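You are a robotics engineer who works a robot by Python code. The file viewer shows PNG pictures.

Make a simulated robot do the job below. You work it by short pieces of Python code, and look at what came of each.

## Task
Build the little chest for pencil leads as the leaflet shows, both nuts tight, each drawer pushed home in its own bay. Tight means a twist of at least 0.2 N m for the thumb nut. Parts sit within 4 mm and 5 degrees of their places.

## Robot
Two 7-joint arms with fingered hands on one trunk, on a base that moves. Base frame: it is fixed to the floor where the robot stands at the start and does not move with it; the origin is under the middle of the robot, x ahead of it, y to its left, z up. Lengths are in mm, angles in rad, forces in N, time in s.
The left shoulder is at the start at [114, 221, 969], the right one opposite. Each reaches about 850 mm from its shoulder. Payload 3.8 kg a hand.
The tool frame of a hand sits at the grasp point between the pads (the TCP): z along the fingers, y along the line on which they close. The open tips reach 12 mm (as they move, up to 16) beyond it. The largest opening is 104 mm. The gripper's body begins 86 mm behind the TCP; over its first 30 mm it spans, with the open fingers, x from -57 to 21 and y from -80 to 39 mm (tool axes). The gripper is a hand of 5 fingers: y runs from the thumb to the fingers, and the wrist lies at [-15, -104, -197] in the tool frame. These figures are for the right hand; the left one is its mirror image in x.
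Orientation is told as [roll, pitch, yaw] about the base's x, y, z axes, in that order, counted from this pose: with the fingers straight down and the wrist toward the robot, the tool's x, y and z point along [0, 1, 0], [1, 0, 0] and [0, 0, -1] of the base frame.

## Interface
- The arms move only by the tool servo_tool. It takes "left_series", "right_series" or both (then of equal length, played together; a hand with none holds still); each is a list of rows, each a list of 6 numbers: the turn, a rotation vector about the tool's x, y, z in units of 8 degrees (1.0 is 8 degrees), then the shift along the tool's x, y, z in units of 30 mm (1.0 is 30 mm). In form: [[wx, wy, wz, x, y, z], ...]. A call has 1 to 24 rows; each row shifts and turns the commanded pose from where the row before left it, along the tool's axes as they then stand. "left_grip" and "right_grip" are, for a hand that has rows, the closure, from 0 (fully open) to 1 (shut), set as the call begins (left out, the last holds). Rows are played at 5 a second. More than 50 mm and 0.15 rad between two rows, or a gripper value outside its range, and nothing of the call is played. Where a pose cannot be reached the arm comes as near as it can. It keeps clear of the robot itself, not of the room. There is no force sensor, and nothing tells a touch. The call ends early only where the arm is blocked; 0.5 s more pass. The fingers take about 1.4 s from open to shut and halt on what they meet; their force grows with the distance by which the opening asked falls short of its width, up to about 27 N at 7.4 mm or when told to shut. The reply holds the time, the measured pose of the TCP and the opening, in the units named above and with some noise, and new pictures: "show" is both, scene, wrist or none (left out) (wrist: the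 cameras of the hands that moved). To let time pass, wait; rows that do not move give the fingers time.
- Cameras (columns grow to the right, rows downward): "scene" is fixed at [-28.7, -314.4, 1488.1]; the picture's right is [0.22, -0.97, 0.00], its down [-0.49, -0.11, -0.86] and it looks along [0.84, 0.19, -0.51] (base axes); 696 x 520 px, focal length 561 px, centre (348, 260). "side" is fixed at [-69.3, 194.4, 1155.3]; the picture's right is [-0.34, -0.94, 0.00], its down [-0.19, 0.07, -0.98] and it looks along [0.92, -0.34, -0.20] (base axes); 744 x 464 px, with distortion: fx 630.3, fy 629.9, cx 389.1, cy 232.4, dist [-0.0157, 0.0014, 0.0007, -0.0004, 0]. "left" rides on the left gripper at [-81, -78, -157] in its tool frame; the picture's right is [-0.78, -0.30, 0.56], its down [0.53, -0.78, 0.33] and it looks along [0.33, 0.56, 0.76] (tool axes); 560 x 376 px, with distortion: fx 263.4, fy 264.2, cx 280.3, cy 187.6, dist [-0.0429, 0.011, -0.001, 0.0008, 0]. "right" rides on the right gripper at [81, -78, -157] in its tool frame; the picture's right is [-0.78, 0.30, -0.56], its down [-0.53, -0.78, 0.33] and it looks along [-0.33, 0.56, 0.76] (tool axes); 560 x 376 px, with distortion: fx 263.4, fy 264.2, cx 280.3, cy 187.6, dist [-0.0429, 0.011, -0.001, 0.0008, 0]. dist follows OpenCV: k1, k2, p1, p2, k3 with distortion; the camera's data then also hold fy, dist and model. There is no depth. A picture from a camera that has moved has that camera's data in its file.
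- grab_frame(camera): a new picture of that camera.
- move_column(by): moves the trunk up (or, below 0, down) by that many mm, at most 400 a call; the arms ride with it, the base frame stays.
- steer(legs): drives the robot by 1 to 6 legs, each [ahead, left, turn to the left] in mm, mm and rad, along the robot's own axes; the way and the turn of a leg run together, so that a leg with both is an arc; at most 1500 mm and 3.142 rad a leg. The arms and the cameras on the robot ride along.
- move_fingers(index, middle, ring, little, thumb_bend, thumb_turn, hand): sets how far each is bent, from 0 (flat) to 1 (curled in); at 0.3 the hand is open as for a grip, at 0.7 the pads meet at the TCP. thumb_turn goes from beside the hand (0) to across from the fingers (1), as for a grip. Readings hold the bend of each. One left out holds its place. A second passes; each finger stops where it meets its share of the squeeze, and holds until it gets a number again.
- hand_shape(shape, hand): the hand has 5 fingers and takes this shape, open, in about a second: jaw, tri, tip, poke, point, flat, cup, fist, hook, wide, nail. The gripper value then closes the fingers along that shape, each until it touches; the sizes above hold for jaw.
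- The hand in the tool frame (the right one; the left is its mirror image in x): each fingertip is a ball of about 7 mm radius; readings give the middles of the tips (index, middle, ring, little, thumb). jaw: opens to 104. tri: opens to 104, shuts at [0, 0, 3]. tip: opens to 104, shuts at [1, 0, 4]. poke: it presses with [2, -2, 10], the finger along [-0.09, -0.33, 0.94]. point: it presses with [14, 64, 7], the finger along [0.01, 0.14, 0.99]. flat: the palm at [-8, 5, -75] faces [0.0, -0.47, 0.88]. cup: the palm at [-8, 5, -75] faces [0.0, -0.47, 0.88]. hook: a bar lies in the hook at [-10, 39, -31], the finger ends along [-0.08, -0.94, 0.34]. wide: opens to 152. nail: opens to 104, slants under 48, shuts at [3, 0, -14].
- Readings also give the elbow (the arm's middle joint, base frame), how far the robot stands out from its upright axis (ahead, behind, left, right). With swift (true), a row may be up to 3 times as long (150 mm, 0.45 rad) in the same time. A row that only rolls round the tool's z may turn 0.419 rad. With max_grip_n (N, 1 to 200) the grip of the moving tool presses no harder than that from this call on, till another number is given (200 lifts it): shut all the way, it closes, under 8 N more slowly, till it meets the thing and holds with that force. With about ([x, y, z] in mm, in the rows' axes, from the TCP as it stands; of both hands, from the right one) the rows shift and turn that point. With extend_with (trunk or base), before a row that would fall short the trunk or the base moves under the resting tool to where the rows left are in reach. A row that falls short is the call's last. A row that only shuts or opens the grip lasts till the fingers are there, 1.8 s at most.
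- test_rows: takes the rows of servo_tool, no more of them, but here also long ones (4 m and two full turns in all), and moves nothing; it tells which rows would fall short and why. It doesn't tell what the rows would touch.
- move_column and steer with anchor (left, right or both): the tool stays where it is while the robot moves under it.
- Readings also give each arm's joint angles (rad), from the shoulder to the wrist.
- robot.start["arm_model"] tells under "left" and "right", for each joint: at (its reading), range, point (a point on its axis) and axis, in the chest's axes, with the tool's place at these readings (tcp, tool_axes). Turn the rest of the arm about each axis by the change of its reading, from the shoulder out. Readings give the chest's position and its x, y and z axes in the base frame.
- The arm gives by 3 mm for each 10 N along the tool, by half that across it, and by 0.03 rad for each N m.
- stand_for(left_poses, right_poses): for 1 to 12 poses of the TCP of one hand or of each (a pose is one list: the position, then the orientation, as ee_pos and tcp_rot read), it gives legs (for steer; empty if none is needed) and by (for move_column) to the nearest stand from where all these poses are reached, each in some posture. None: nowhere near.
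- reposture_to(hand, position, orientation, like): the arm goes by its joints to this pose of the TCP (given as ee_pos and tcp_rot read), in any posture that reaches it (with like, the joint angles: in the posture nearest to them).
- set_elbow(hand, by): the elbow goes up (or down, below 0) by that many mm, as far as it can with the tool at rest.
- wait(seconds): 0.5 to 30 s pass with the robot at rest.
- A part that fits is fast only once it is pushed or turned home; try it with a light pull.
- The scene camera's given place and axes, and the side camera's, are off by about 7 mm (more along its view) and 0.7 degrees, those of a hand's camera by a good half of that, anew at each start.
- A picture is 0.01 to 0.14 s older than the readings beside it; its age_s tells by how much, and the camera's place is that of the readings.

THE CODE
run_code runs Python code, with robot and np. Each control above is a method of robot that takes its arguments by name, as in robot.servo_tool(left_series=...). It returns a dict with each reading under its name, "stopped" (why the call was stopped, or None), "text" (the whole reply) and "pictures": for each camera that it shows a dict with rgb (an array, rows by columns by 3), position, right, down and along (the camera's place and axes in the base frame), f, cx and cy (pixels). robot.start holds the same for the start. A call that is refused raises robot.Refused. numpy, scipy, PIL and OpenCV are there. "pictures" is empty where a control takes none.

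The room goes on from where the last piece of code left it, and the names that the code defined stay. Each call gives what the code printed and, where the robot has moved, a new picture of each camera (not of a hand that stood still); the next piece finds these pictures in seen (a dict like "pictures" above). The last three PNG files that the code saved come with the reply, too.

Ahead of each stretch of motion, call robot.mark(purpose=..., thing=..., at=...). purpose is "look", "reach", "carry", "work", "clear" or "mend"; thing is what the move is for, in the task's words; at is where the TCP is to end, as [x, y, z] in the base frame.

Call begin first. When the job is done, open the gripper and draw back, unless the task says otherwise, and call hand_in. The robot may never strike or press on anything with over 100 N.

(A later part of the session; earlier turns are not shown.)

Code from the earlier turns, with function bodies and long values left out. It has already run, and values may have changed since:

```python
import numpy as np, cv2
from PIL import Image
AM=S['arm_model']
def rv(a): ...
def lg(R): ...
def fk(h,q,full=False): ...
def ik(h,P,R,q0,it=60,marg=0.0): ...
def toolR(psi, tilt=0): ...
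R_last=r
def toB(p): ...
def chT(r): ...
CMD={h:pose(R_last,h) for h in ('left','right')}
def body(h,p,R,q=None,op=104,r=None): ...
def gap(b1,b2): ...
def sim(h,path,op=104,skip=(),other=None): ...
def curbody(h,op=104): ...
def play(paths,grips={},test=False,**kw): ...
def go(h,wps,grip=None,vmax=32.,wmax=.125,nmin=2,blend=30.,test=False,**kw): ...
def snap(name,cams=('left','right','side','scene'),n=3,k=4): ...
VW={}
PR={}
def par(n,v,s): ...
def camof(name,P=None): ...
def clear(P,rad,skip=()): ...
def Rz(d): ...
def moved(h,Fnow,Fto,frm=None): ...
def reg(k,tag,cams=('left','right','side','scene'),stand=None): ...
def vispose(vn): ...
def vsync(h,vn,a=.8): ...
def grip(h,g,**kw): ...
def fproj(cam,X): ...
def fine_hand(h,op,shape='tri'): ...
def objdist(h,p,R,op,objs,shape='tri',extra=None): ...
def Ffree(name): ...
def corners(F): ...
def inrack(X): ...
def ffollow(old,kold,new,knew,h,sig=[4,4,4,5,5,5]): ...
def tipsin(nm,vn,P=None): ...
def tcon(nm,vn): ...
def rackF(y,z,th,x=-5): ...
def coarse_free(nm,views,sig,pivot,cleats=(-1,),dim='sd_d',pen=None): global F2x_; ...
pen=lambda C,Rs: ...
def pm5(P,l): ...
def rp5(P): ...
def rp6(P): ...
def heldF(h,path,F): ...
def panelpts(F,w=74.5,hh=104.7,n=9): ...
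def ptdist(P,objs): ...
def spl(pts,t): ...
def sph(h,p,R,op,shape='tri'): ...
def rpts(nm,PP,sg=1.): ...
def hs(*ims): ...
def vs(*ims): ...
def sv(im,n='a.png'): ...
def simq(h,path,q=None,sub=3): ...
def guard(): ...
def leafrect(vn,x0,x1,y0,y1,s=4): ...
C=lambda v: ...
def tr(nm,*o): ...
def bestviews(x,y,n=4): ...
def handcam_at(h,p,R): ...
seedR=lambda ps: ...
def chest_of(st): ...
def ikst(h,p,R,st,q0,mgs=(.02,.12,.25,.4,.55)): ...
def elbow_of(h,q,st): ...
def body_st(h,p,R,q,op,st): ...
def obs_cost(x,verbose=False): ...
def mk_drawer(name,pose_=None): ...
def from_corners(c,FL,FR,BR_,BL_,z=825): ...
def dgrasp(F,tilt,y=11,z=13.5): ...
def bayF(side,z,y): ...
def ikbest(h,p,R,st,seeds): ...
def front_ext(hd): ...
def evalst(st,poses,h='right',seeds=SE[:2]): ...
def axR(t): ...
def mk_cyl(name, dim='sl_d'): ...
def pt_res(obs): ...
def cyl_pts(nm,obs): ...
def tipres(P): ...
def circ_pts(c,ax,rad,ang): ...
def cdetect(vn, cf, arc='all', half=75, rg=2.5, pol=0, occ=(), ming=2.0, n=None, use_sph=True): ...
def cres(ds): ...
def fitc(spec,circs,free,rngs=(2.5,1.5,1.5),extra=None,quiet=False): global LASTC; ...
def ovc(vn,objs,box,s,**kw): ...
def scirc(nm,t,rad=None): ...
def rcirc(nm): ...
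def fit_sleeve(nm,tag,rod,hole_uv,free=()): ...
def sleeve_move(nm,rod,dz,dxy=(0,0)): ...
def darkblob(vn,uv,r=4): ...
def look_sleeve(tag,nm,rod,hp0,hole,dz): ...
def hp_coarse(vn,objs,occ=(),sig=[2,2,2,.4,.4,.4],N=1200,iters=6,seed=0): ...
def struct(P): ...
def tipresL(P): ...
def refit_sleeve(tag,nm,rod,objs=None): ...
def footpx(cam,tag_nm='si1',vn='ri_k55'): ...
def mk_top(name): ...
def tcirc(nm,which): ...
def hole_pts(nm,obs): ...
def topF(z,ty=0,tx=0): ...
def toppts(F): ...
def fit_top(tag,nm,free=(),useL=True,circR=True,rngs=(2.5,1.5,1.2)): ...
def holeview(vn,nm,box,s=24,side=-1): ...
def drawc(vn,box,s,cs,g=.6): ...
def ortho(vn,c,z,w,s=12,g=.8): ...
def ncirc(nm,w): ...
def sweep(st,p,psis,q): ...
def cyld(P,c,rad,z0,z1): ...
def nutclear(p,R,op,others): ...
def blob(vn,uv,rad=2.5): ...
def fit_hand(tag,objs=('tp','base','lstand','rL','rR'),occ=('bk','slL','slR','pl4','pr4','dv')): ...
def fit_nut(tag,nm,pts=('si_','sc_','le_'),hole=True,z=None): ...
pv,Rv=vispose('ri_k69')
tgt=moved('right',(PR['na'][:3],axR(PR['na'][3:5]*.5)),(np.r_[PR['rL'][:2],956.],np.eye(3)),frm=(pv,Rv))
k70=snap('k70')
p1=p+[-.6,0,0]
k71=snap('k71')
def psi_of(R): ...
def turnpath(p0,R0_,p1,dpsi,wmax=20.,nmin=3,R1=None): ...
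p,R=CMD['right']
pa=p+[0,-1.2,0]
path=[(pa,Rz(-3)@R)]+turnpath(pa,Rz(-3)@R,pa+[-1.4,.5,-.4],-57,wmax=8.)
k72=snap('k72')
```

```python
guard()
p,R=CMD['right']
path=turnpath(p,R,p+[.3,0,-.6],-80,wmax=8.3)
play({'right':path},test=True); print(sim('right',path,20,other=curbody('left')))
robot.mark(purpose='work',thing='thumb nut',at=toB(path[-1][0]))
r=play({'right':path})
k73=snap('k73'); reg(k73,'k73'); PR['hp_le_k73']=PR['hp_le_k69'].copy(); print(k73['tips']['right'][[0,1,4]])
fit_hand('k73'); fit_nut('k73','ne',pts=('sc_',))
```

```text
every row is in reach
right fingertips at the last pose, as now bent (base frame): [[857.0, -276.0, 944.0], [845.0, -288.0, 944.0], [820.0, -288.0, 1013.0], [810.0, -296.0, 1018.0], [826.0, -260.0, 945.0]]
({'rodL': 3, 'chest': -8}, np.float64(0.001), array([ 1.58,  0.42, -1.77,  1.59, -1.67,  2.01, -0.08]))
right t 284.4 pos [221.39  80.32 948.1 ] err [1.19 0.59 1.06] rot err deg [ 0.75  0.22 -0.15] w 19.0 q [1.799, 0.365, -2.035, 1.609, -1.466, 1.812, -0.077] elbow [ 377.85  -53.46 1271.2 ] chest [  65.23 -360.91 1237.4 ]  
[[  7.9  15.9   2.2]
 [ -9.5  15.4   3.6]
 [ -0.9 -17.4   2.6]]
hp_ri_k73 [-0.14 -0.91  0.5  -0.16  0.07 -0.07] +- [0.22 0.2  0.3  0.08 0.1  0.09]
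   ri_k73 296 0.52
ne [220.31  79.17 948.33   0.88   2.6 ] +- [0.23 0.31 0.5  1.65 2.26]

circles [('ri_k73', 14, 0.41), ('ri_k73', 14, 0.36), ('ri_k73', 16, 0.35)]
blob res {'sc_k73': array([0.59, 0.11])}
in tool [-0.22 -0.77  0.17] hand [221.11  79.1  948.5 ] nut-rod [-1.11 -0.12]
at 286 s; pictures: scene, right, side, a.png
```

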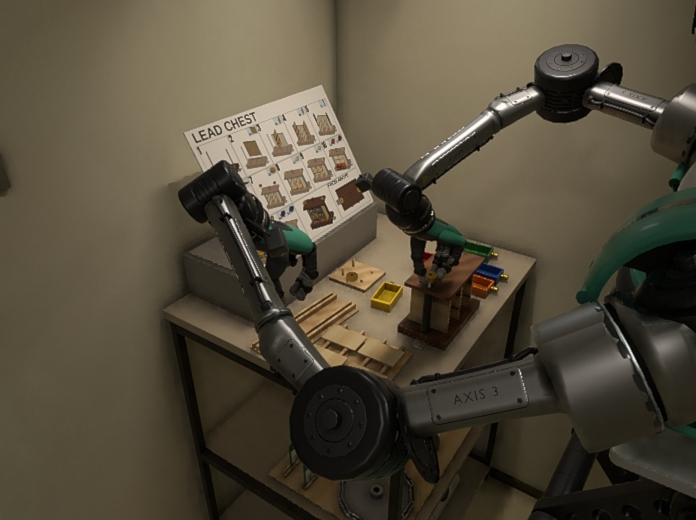

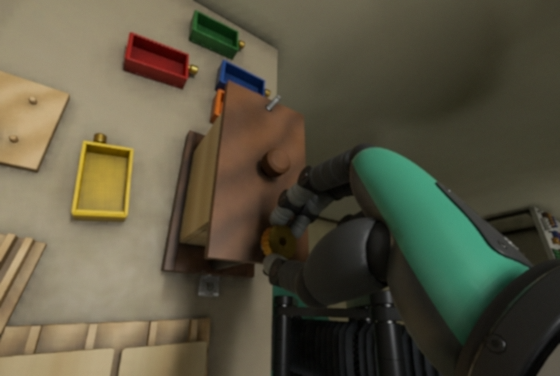

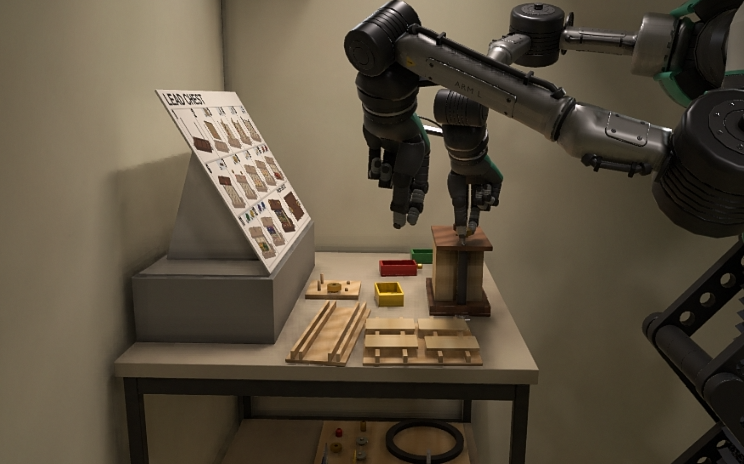

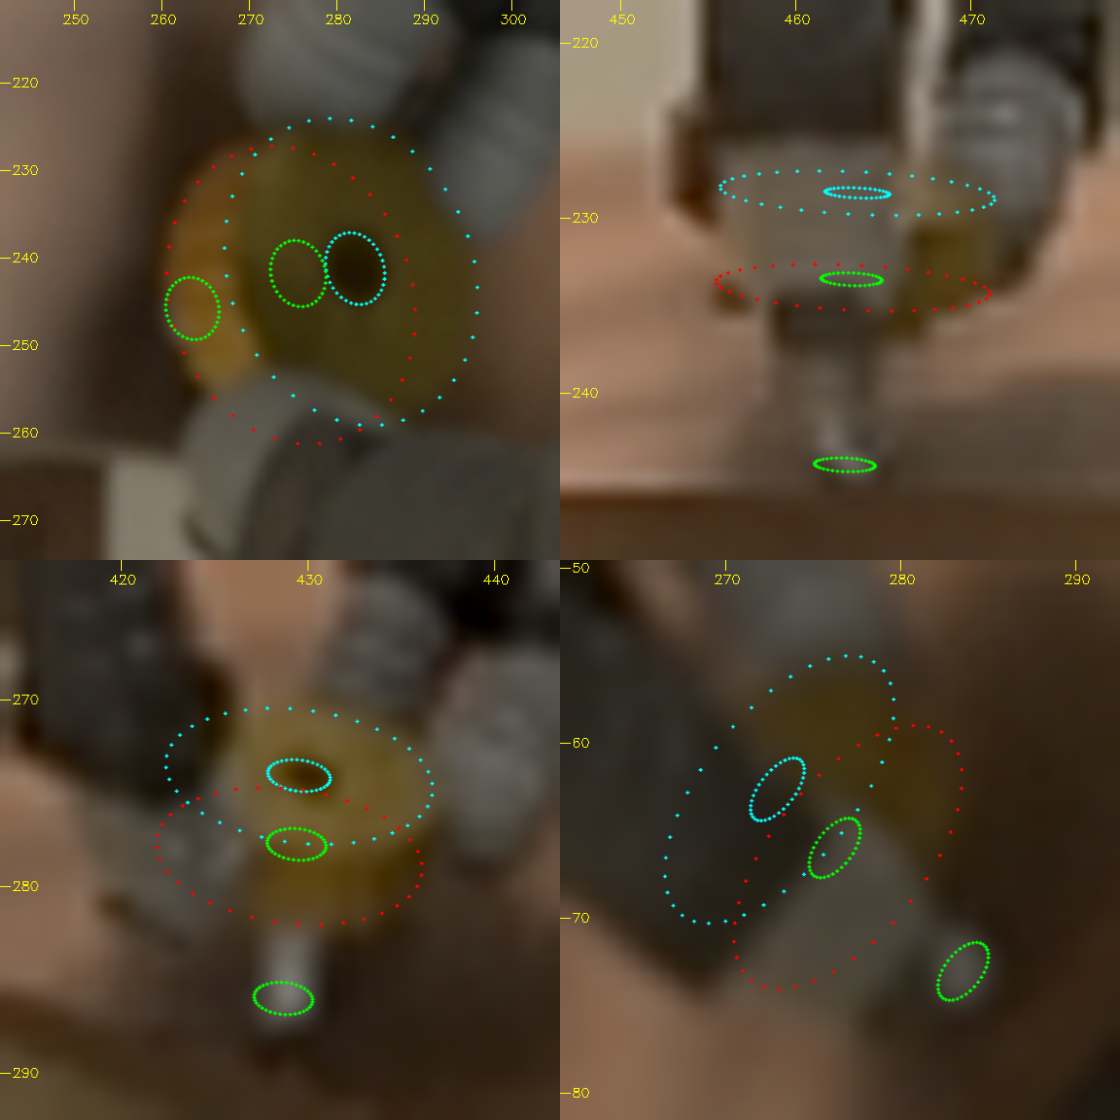

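```python
guard()
p,R=CMD['right']
path=turnpath(p,R,p+[.5,0,-1.2],-80,wmax=14)
t=play({'right':path},test=True); print(sim('right',path,20,other=curbody('left')))
if 'every row' in t['text']:
    robot.mark(purpose='work',thing='thumb nut',at=toB(path[-1][0]))
    r=play({'right':path})
    k74=snap('k74'); reg(k74,'k74'); PR['hp_le_k74']=PR['hp_le_k69'].copy(); print(k74['tips']['right'][[0,1,4]])
    fit_hand('k74'); fit_nut('k74','nf',pts=('sc_',))
```

```text
every row is in reach
right fingertips at the last pose, as now bent (base frame): [[838.0, -289.0, 943.0], [824.0, -280.0, 942.0], [821.0, -256.0, 1013.0], [811.0, -248.0, 1018.0], [848.0, -256.0, 943.0]]
({'rodL': 4, 'chest': -9}, np.float64(0.0), array([ 1.67,  0.5 , -1.91,  1.3 , -0.94,  1.69,  0.86]))
right t 287.6 pos [222.21  80.41 947.  ] err [1.51 0.68 1.16] rot err deg [ 0.6  -0.28 -0.25] w 18.5 q [1.681, 0.511, -1.915, 1.321, -0.939, 1.677, 0.876] elbow [ 418.62  -65.98 1239.2 ] chest [  67.39 -360.42 1235.6 ]  
[[  8.1  16.2   3.9]
 [ -9.5  15.4   3.6]
 [  0.1 -18.2   3. ]]
hp_ri_k74 [-0.22 -1.69 -0.77 -0.03  0.22 -0.22] +- [0.13 0.21 0.21 0.09 0.09 0.08]
   ri_k74 220 0.41
nf [222.38  79.39 946.58   2.31  -2.62] +- [0.28 0.21 0.44 1.65 1.19]

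circles [('ri_k74', 14, 0.78), ('ri_k74', 14, 0.34), ('ri_k74', 16, 0.39)]
blob res {'sc_k74': array([-0.04,  0.04])}
in tool [ 0.21 -0.69 -0.35] hand [222.05  78.74 946.23] nut-rod [0.96 0.1 ]
at 289 s; pictures: scene, right, side, a.png
```

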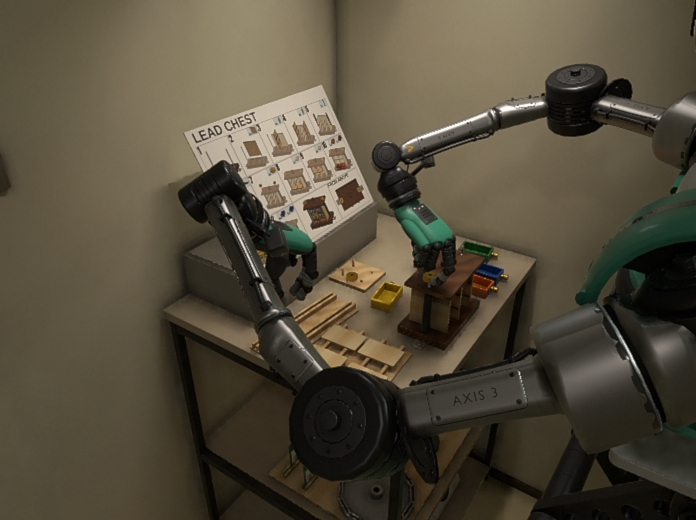

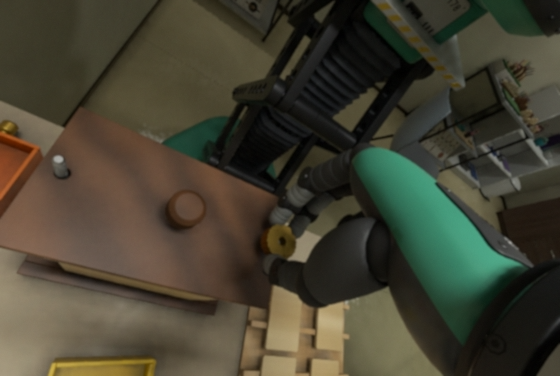

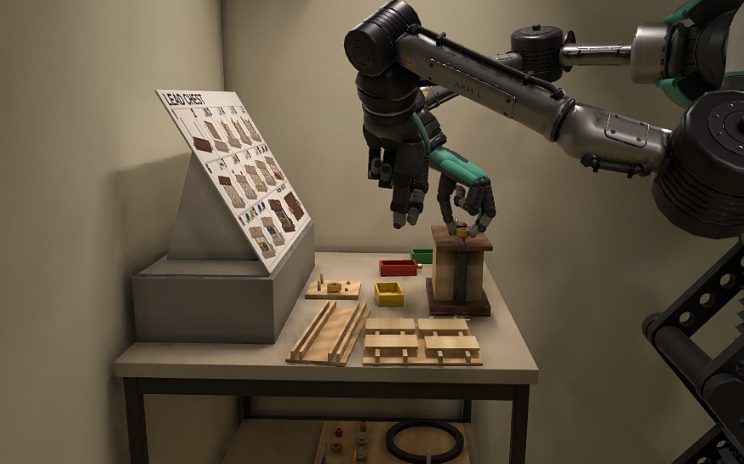

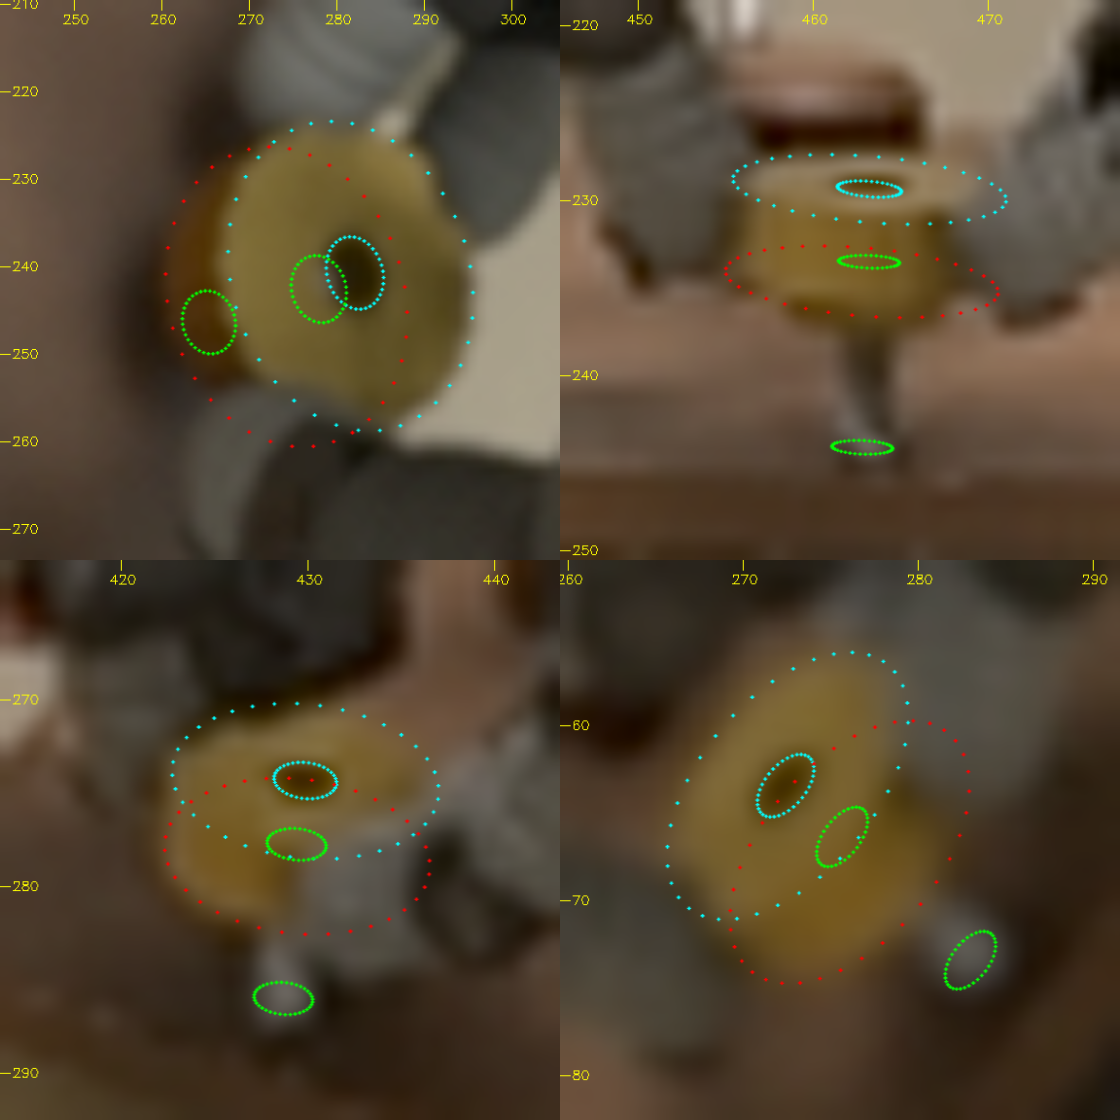

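```python
guard()
c=np.array([220.6,79.45,945.8]); c0,Rc=chT(R_last)
q=np.array(R_last['right_joint angles']); m=AM['right']
for ps in range(-100,-261,-10):
    for sub in (6.7,3.3,0): q,e=ik('right',Rc.T@(c-c0),Rc.T@toolR(ps+sub),q)
    b=body('right',c,toolR(ps),q,34); el=c0+Rc@fk('right',q,True)[2][3]
    if ps%20==0: print(ps,q.round(2),round(e,4),el.round(),{k:round(v) for k,v in clear(*b).items() if k in('rwall','leaflet')},round(gap(b,curbody('left'))))
for ps in range(-150,130,30): print(ps,{k:round(v,1) for k,v in objdist('right',np.array([221.4,79.3,934]),toolR(ps),37,['tp']).items()},end=' ')
s=fine_hand('right',37); 
print([ (ps,round(float((cyld(np.array([221.4,79.3,934])+s[:,:3]@toolR(ps).T,(291.7,78.3),11,922,943)-s[:,3]).min()),1)) for ps in range(-180,130,20)])
path=turnpath(CMD['right'][0],toolR(-100),CMD['right'][0],-100,wmax=16); play({'right':path},test=True)
```

```text
-100 [ 1.68  0.5  -1.92  1.32 -0.94  1.68  0.87] 0.0 [ 416.  -65. 1236.] {'rwall': 167, 'leaflet': 212} 153
-120 [ 1.68  0.6  -1.91  1.38 -0.87  1.53  1.13] 0.0 [ 443.  -80. 1235.] {'rwall': 140, 'leaflet': 218} 161
-140 [ 1.69  0.72 -1.91  1.49 -0.83  1.33  1.39] 0.0 [ 472. -100. 1237.] {'rwall': 111, 'leaflet': 234} 151
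-160 [ 1.72  0.85 -1.94  1.63 -0.85  1.1   1.68] 0.0 [ 499. -124. 1241.] {'rwall': 84, 'leaflet': 258} 150
-180 [ 1.78  0.95 -2.01  1.79 -0.95  0.86  2.02] 0.0 [ 520. -149. 1249.] {'rwall': 63, 'leaflet': 247} 158
-200 [ 1.9   1.02 -2.15  1.94 -1.17  0.62  2.51] 0.0 [ 532. -167. 1264.] {'rwall': 51, 'leaflet': 242} 170
-220 [ 2.26  0.85 -2.57  2.08 -1.54  0.3   3.  ] 0.3126 [ 506. -159. 1334.] {'rwall': 77, 'leaflet': 238} 171
-240 [ 0.21  0.28 -0.17  2.19 -2.65  1.61  3.  ] 0.0001 [ 367. -263.  958.] {'rwall': 216, 'leaflet': 242} 176
-260 [ 0.12  0.05 -0.17  2.26 -2.86  1.65  3.  ] 0.2942 [ 300. -283.  944.] {'rwall': 283, 'leaflet': 249} 185
-150 {'tp': 2.5, 'chest': -20.0} -120 {'tp': 1.3, 'chest': -20.0} -90 {'tp': 1.2, 'chest': -21.0} -60 {'tp': 1.2, 'chest': -21.0} -30 {'tp': 1.2, 'chest': -21.0} 0 {'tp': 1.3, 'chest': -21.0} 30 {'tp': 1.4, 'chest': -21.0} 60 {'tp': 1.5, 'chest': -21.0} 90 {'tp': 1.6, 'chest': -21.0} 120 {'tp': 1.7, 'chest': -20.0} [(-180, 20.1), (-160, 23.5), (-140, 31.8), (-120, 42.0), (-100, 52.4), (-80, 44.0), (-60, 33.8), (-40, 23.5), (-20, 17.6), (0, 13.5), (20, 11.9), (40, 20.4), (60, 26.0), (80, 30.0), (100, 34.4), (120, 38.8)]
every row is in reach
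right fingertips at the last pose, as now bent (base frame): [[822.0, -267.0, 942.0], [834.0, -255.0, 943.0], [859.0, -256.0, 1013.0], [868.0, -248.0, 1018.0], [853.0, -283.0, 943.0]]
at 289 s; pictures: scene, side
```

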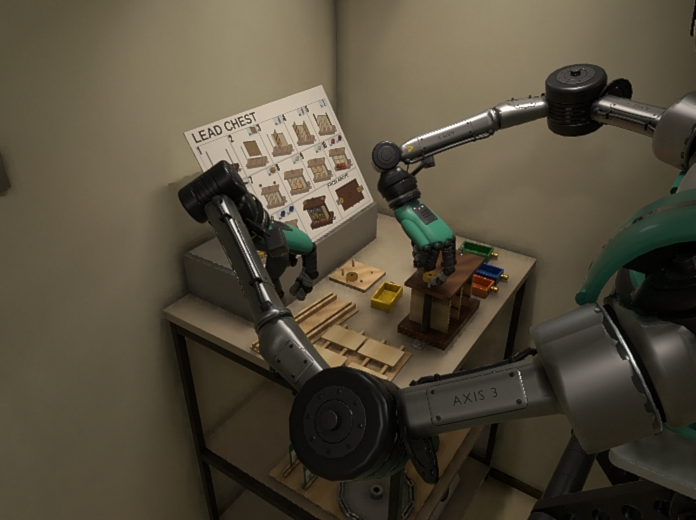

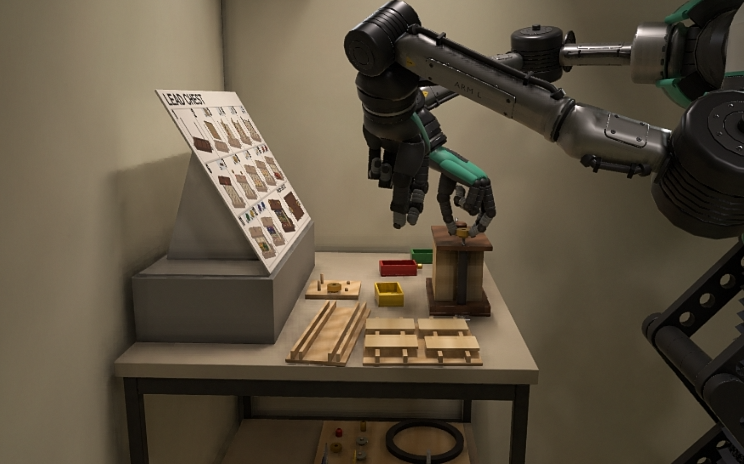

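```python
guard()
def stroke(psi0,psi1,p1,wmax=16.):
    p,R=CMD['right']; pth=turnpath(p,toolR(psi0),np.array(p1,float),psi1-psi0,wmax=wmax); d=lg(R@toolR(psi0).T); n=len(pth)
    return [(a,rv(d*max(0,1-(i+1)/min(n,6)))@b) for i,(a,b) in enumerate(pth)]
path=stroke(-100,-180,(220.4,79.5,944.8))
robot.mark(purpose='work',thing='thumb nut',at=toB(path[-1][0]))
r=play({'right':path})
k75=snap('k75'); reg(k75,'k75'); PR['hp_le_k75']=PR['hp_le_k69'].copy(); print(k75['tips']['right'][[0,1,4]])
fit_hand('k75'); fit_nut('k75','ng',pts=('sc_',))
```

```text
right t 291.0 pos [221.47  78.96 945.2 ] err [ 1.07 -0.54  0.4 ] rot err deg [ 0.52 -0.   -0.16] w 19.4 q [1.77, 0.963, -2.004, 1.796, -0.962, 0.846, 2.03] elbow [ 518.48 -149.17 1249.6 ] chest [  67.46 -360.61 1236.  ]  
[[  8.6  15.2   3.1]
 [ -9.5  15.4   3.6]
 [ -0.8 -17.    3.2]]
hp_ri_k75 [-1.01 -0.57  1.06 -0.24  0.24 -0.08] +- [0.23 0.17 0.29 0.08 0.11 0.1 ]
   ri_k75 177 0.38
ng [222.72  78.5  949.01   3.76  -1.47] +- [0.3  0.3  0.55 1.8  2.1 ]

circles [('ri_k75', 10, 1.28), ('ri_k75', 14, 0.51), ('ri_k75', 16, 0.25)]
blob res {'sc_k75': array([-0.04, -1.32])}
in tool [ 1.13 -1.58 -2.13] hand [221.13  79.64 946.89] nut-rod [ 1.29 -0.79]
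at 292 s; pictures: scene, right, side, a.png
```

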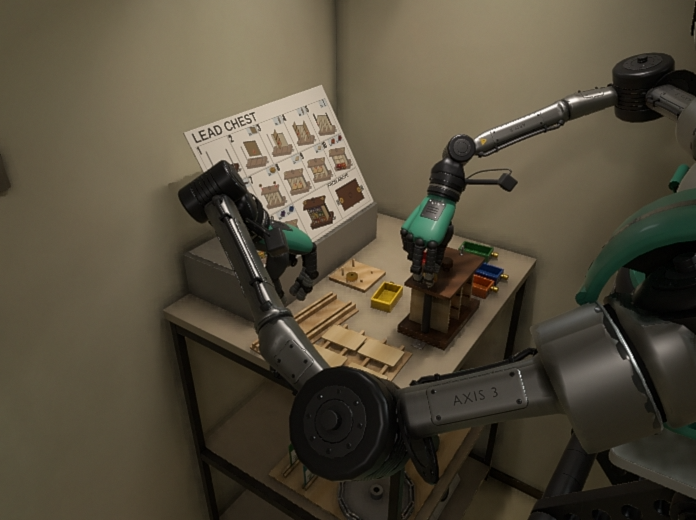

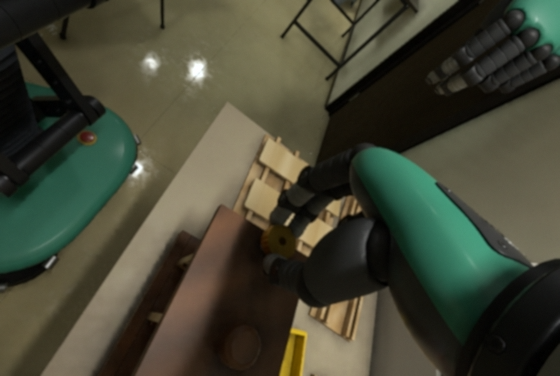

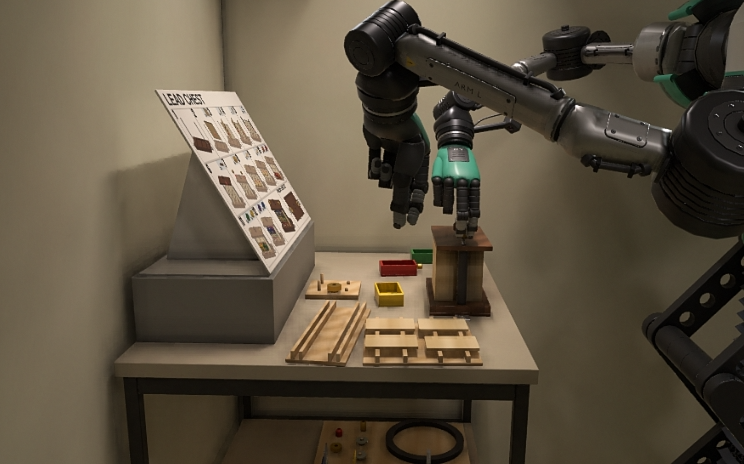

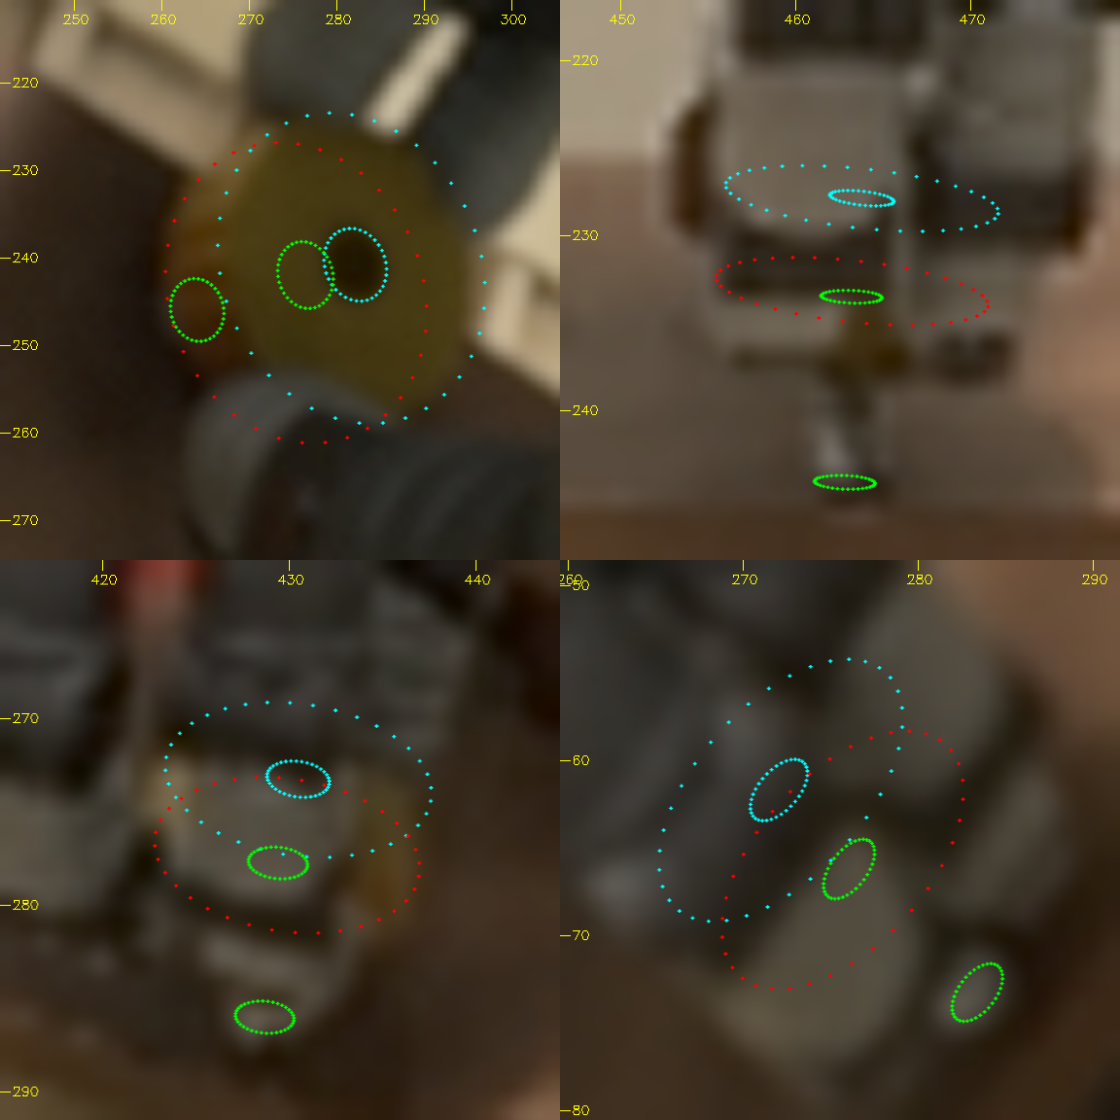

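```python
guard()
def back(psi0,psi1,p1,g=.655,wmax=18.):
    path=[CMD['right']]*2+stroke(psi0,psi1,p1,wmax); return play({'right':path},{'right':g})
robot.mark(purpose='work',thing='thumb nut',at=toB((220.7,79.3,944.8)))
r=back(-180,120,(220.7,79.3,944.5))
k76=snap('k76'); reg(k76,'k76'); PR['hp_le_k76']=PR['hp_le_k69'].copy(); print(k76['tips']['right'][[0,1,4]])
fit_hand('k76'); fit_nut('k76','nh',pts=('sc_','le_'),z=946.5)
```

```text
right t 297.8 pos [222.25  80.32 946.2 ] err [1.55 1.02 1.7 ] rot err deg [0.84 0.15 0.08] w 34.1 q [1.894, 1.07, -2.164, 2.192, -2.204, 0.689, -2.283] elbow [ 538.69 -180.69 1260.9 ] chest [  66.72 -361.21 1237.7 ]  
[[  9.   24.4   3.9]
 [ -8.8  25.    4. ]
 [  0.  -26.2   2.7]]
hp_ri_k76 [-1.    0.51 -0.87 -0.53 -0.17  0.04] +- [0.23 0.12 0.27 0.07 0.09 0.05]
   ri_k76 191 0.76
nh [222.1   80.27 945.82   0.81  -0.68] +- [0.36 0.51 0.83 2.74 2.86]

circles [('ri_k76', 1, 0.52), ('ri_k76', 15, 0.39), ('ri_k76', 3, 1.09)]
blob res {'sc_k76': array([-1.31,  3.4 ]), 'le_k76': array([-4.65, -5.31])}
in tool [-0.68 -1.18 -0.89] hand [220.92  80.95 944.93] nut-rod [0.68 0.98]
at 299 s; pictures: scene, right, side, a.png
```

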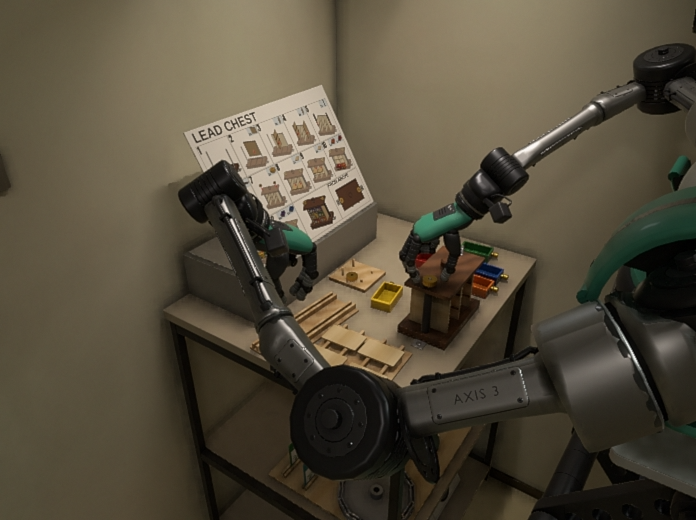

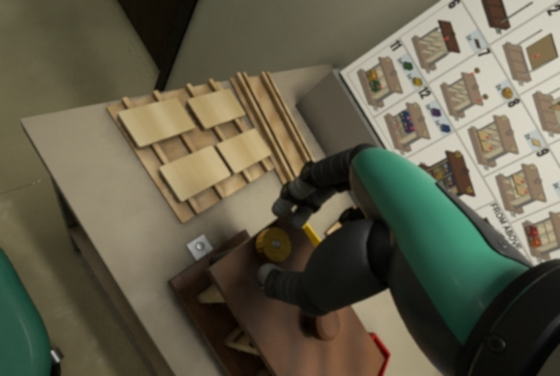

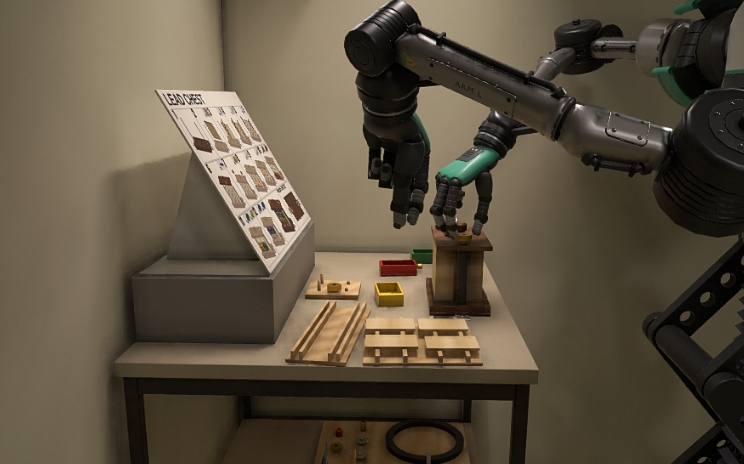

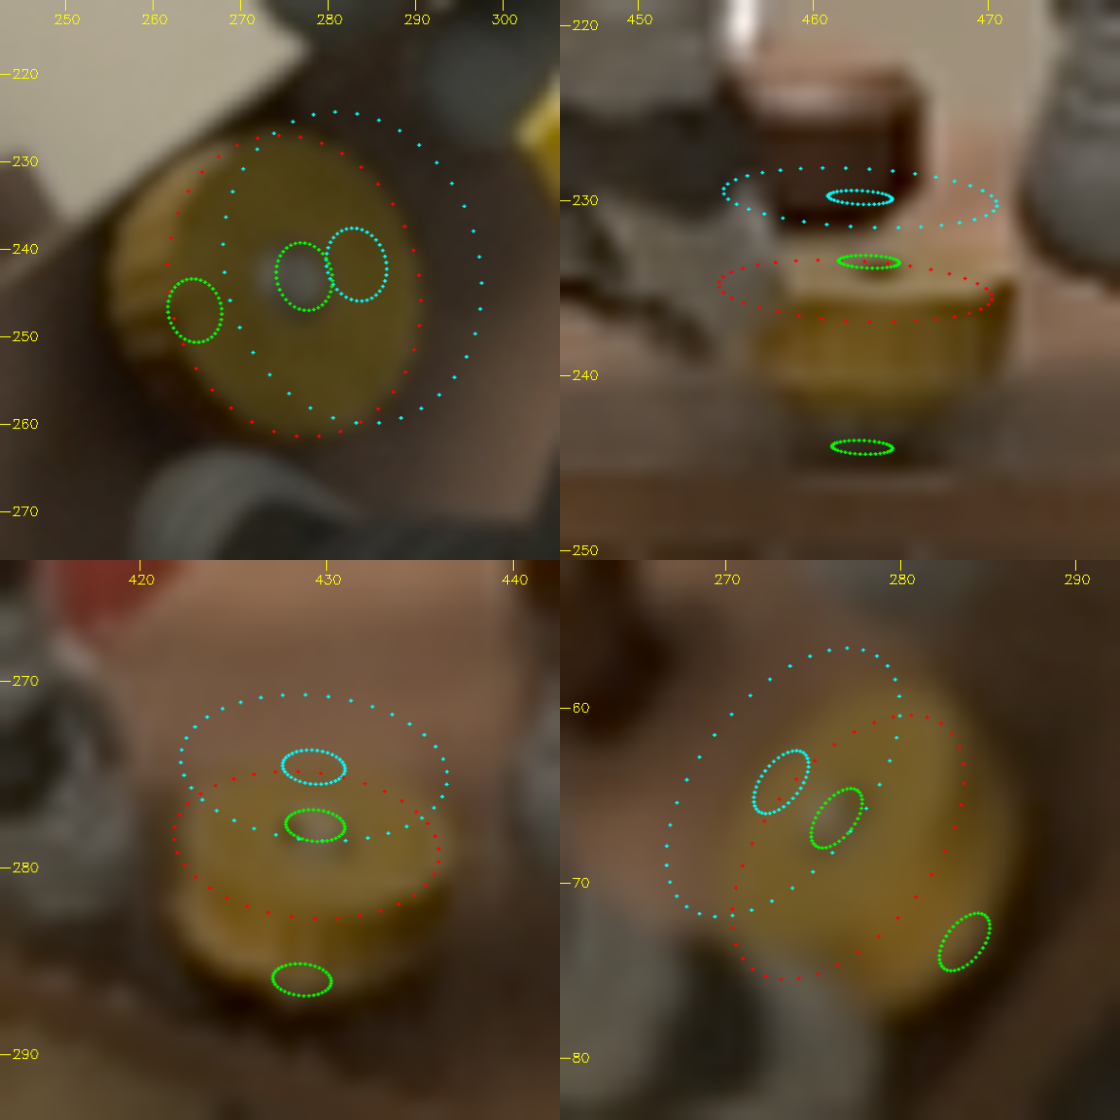

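```python
guard()
def nut_on_rod(tag,nm,rod,z0,cams=('ri_','si_','sc_','le_')):
    par(nm,np.r_[PR[rod][:2],z0,0,0],[.6,.6,2.,2,2])
    cs=[]
    for c in cams:
        vn=c+tag
        if vn not in VW: continue
        if c=='ri_': cs+=[(vn,ncirc(nm,'T'),dict(ming=1.5,use_sph=False,arc='far',half=40)),(vn,ncirc(nm,'B'),dict(ming=1.5,use_sph=False,arc='near',half=45))]
        elif c=='si_': cs+=[(vn,ncirc(nm,'T'),dict(ming=2,use_sph=False,arc='near',half=30,n=7))]
        elif c=='sc_': cs+=[(vn,ncirc(nm,'T'),dict(ming=2,use_sph=False,arc='far',half=50,n=7)),(vn,ncirc(nm,'B'),dict(ming=2,use_sph=False,arc='near',half=50,n=7))]
    fitc({},cs,[nm],rngs=(2,1.3))
    ims=[]
    for vn,w in [('ri_',32),('si_',16),('sc_',15),('le_',16)]:
        vn+=tag
        try:
            cam=camof(vn); c=fproj(cam,np.r_[PR[rod][:2],931.]); box=(int(c[0]-w),int(c[1]-w),int(c[0]+w),int(c[1]+w))
            ims.append(cv2.resize(drawc(vn,box,int(560/2/w)+1,[(*ncirc(nm,k_)(PR),col) for k_,col in(('T',(0,255,255)),('B',(255,0,0)))]+[(np.r_[PR[rod][:2],z],(0,0,1),2.84,(0,255,0)) for z in (939.8,PR['tp'][2])],g=.6),(560,560)))
        except Exception: ims.append(np.zeros((560,560,3),np.uint8))
    Image.fromarray(np.vstack([np.hstack(ims[:2]),np.hstack(ims[2:4])])).save('a.png')
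nut_on_rod('k76','nh','rL',938.7)
```

```text
nh [221.49  79.22 938.67  -0.23   0.17] +- [0.28 0.25 0.33 1.35 1.3 ]

circles [('ri_k76', 15, 0.22), ('ri_k76', 14, 0.3), ('si_k76', 7, 0.31), ('sc_k76', 7, 0.16), ('sc_k76', 7, 0.54)]
at 299 s; pictures: a.png
```

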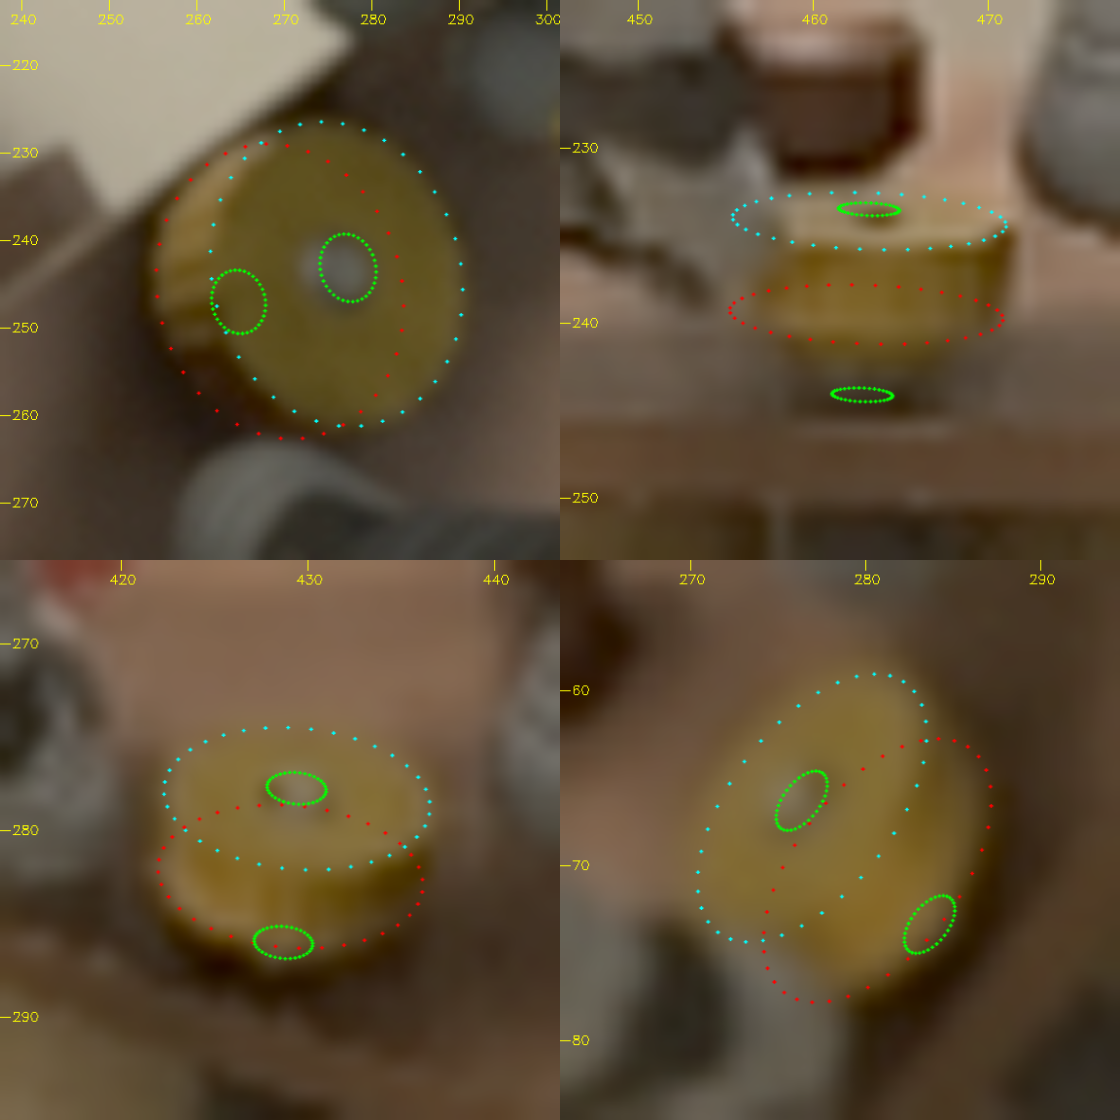

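```python
guard()
robot.mark(purpose='work',thing='thumb nut',at=toB((220.7,79.2,936.5)))
go('right',[(np.array([220.8,78.9,937.8]),toolR(120))],nmin=3)
grip('right',1.0,max_grip_n=10)
path=stroke(120,-100,(220.4,79.5,936.0),wmax=14); path=[(p-[0,0,.5*(1-i/len(path))],R) for i,(p,R) in enumerate(path)]
r=play({'right':path})
k77=snap('k77'); reg(k77,'k77'); PR['hp_le_k77']=PR['hp_le_k69'].copy(); print(k77['tips']['right'][[0,1,4]])
fit_hand('k77'); print(vispose('ri_k77')[0]); nut_on_rod('k77','ni','rL',937.2)
```

```text
right t 300.4 pos [221.31  78.26 938.6 ] err [ 0.51 -0.64  0.8 ] rot err deg [ 0.64  0.04 -0.15] w 34.1 q [1.873, 1.063, -2.164, 2.185, -2.231, 0.686, -2.265] elbow [ 538.32 -177.41 1260.8 ] chest [  66.58 -361.69 1237.7 ]  
grip 16.3 [  8.6  14.5   5.1  -8.8  15.7   3.4   0.5 -19.4   3.2] 
right t 305.4 pos [222.45  78.05 937.2 ] err [ 2.05 -1.45  1.23] rot err deg [ 0.34 -0.06 -0.22] w 14.6 q [1.642, 0.508, -1.895, 1.312, -0.974, 1.674, 0.874] elbow [ 418.85  -68.02 1230.5 ] chest [  66.09 -360.38 1238.8 ]  
[[  9.   13.1   4.3]
 [ -8.5  14.6   2.5]
 [ -0.3 -18.5   3.3]]
hp_ri_k77 [-0.12 -0.69  0.37 -0.08  0.21 -0.22] +- [0.12 0.22 0.2  0.1  0.09 0.08]
   ri_k77 223 0.31
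[222.3   77.34 937.41]
ni [221.68  78.62 937.22   0.1    1.29] +- [0.18 0.32 0.22 1.52 1.15]

circles [('ri_k77', 16, 0.85), ('ri_k77', 9, 0.91), ('si_k77', 7, 1.01), ('sc_k77', 7, 1.83), ('sc_k77', 5, 1.1)]
at 307 s; pictures: scene, right, side, a.png
```

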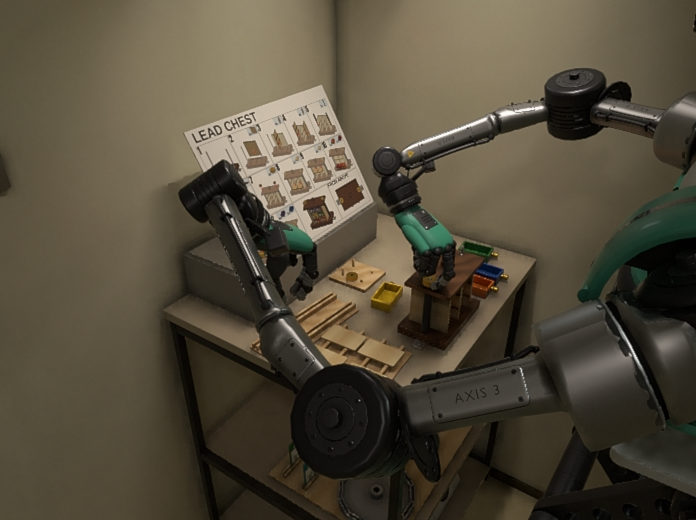

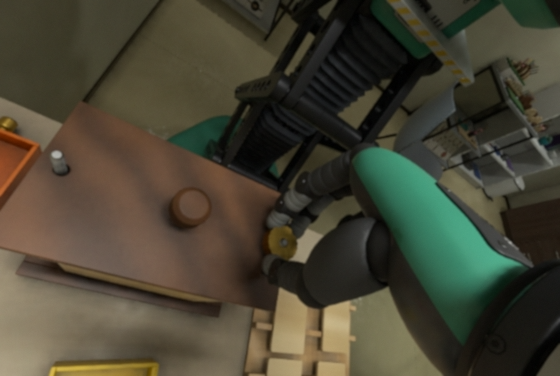

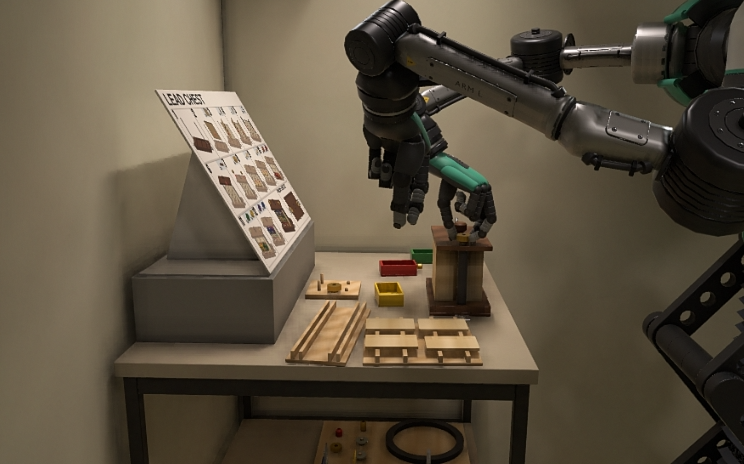

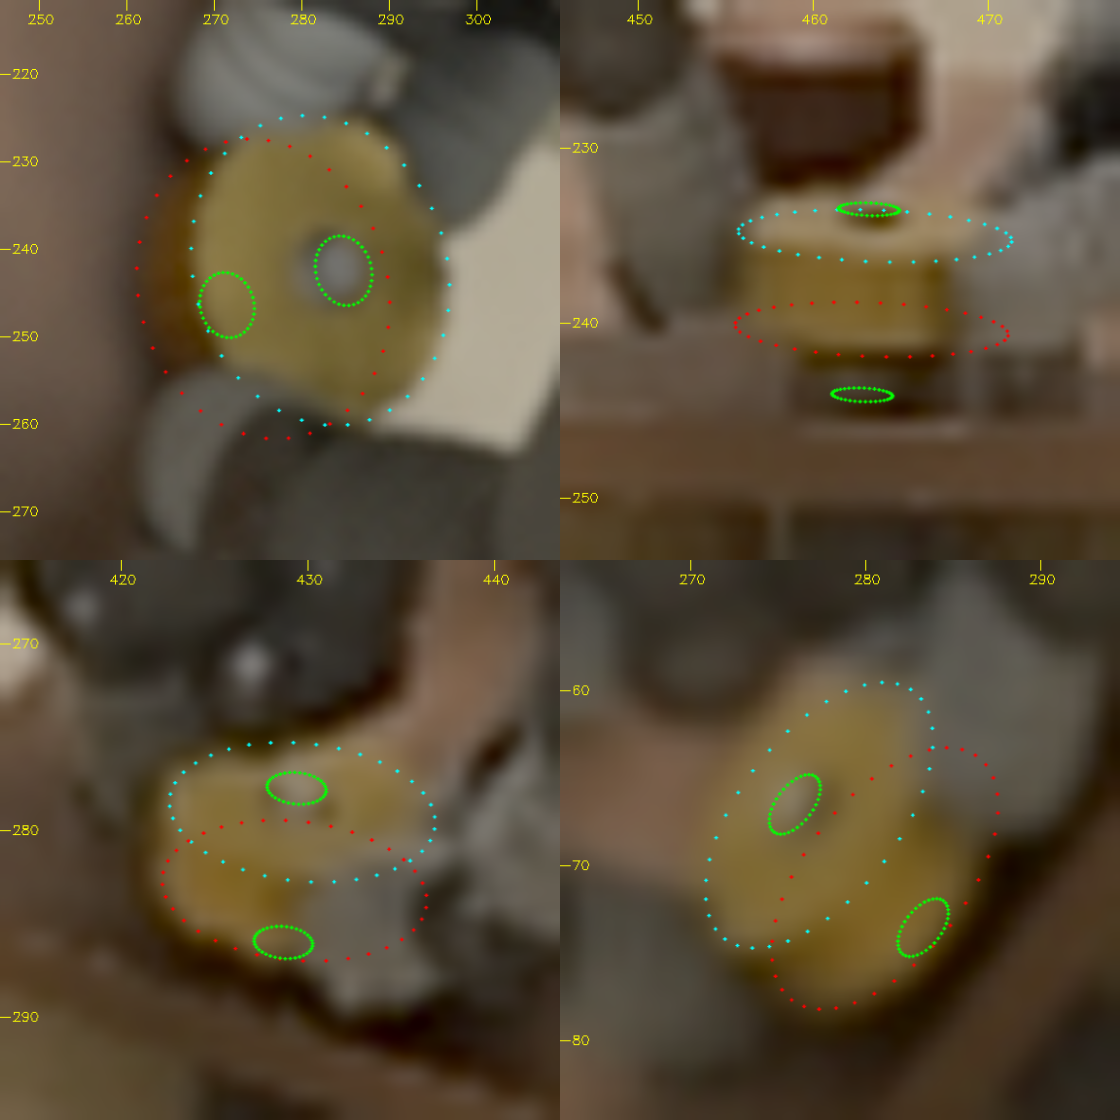

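```python
guard()
TABL=np.array([[-180,220.0,79.3,-1.0],[-100,219.9,80.2,-.6],[-20,221.0,79.7,-.6],[60,220.5,79.3,-.8],[120,220.8,78.9,0]])
def stroke2(psi0,psi1,z0,z1,TAB,wmax=16.):
    pth=turnpath(np.zeros(3),np.eye(3),np.array([1.,0,0]),psi1-psi0,wmax=wmax); out=[]
    f=lambda ps,z:np.array([np.interp(ps,TAB[:,0],TAB[:,k]) for k in(1,2,3)])+[0,0,z]
    d=CMD['right'][0]-f(psi0,z0); dr=lg(CMD['right'][1]@toolR(psi0).T)
    for i,(t,_) in enumerate(pth):
        t=t[0]; ps=psi0+(psi1-psi0)*t; k=max(0,1-(i+1)/min(len(pth),5)); out.append((f(ps,z0+(z1-z0)*t)+d*k,rv(dr*k)@toolR(ps)))
    return out
def nutprof(tag,cols=(460,467),rows=(228,250)):
    a=VW['si_'+tag]['pic']['rgb'].astype(float)[rows[0]:rows[1],cols[0]:cols[1]].mean(1); return a
def edge_y(tag,y0,cols=(459,467),ch=2,w=2):
    a=VW['si_'+tag]['pic']['rgb'].astype(float)[:,cols[0]:cols[1],ch].mean(1); g=-(a[1:]-a[:-1]); ys=np.arange(len(g))+.5; m=np.abs(ys-y0)<=w; j=np.where(m)[0][g[m].argmax()]; gg=np.maximum(g[j-1:j+2],0); return float((gg*ys[j-1:j+2]).sum()/gg.sum())
robot.mark(purpose='work',thing='thumb nut',at=toB((220.7,79.2,937)))
play({'right':stroke2(-100,-180,936.7,936.5,TABL)})
play({'right':[CMD['right']]*2+stroke2(-180,120,937,937,TABL,18)},{'right':.655})
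k78=snap('k78'); reg(k78,'k78'); PR['hp_le_k78']=PR['hp_le_k69'].copy()
fit_hand('k78'); print(vispose('ri_k78')[0]); nut_on_rod('k78','nj','rL',937.8)
print([round(edge_y(t,236),2) for t in('k76','k77','k78')])
```

```text
right t 308.6 pos [220.    78.62 937.4 ] err [-0.   -0.68  1.9 ] rot err deg [ 0.57  0.34 -0.16] w 15.9 q [1.696, 0.965, -1.955, 1.78, -0.991, 0.846, 2.023] elbow [ 519.36 -154.39 1243.2 ] chest [  65.86 -362.6  1240.2 ]  
right t 314.4 pos [221.83  77.71 937.4 ] err [ 1.03 -1.19  0.4 ] rot err deg [ 0.72  0.02 -0.09] w 36.3 q [1.881, 1.063, -2.178, 2.187, -2.234, 0.681, -2.26] elbow [ 535.54 -176.53 1259.2 ] chest [  66.5  -361.18 1237.9 ]  
hp_ri_k78 [-0.06  1.68 -1.77 -0.52 -0.24  0.04] +- [0.21 0.12 0.27 0.06 0.09 0.05]
   ri_k78 196 0.85
[221.66  79.41 935.69]
nj [221.07  78.92 937.92  -1.09  -0.13] +- [0.28 0.24 0.33 1.27 1.28]

circles [('ri_k78', 16, 0.26), ('ri_k78', 17, 0.4), ('si_k78', 7, 0.68), ('sc_k78', 7, 0.48), ('sc_k78', 7, 0.26)]
[235.59, 235.9, 236.05]
at 316 s; pictures: scene, right, side, a.png
```

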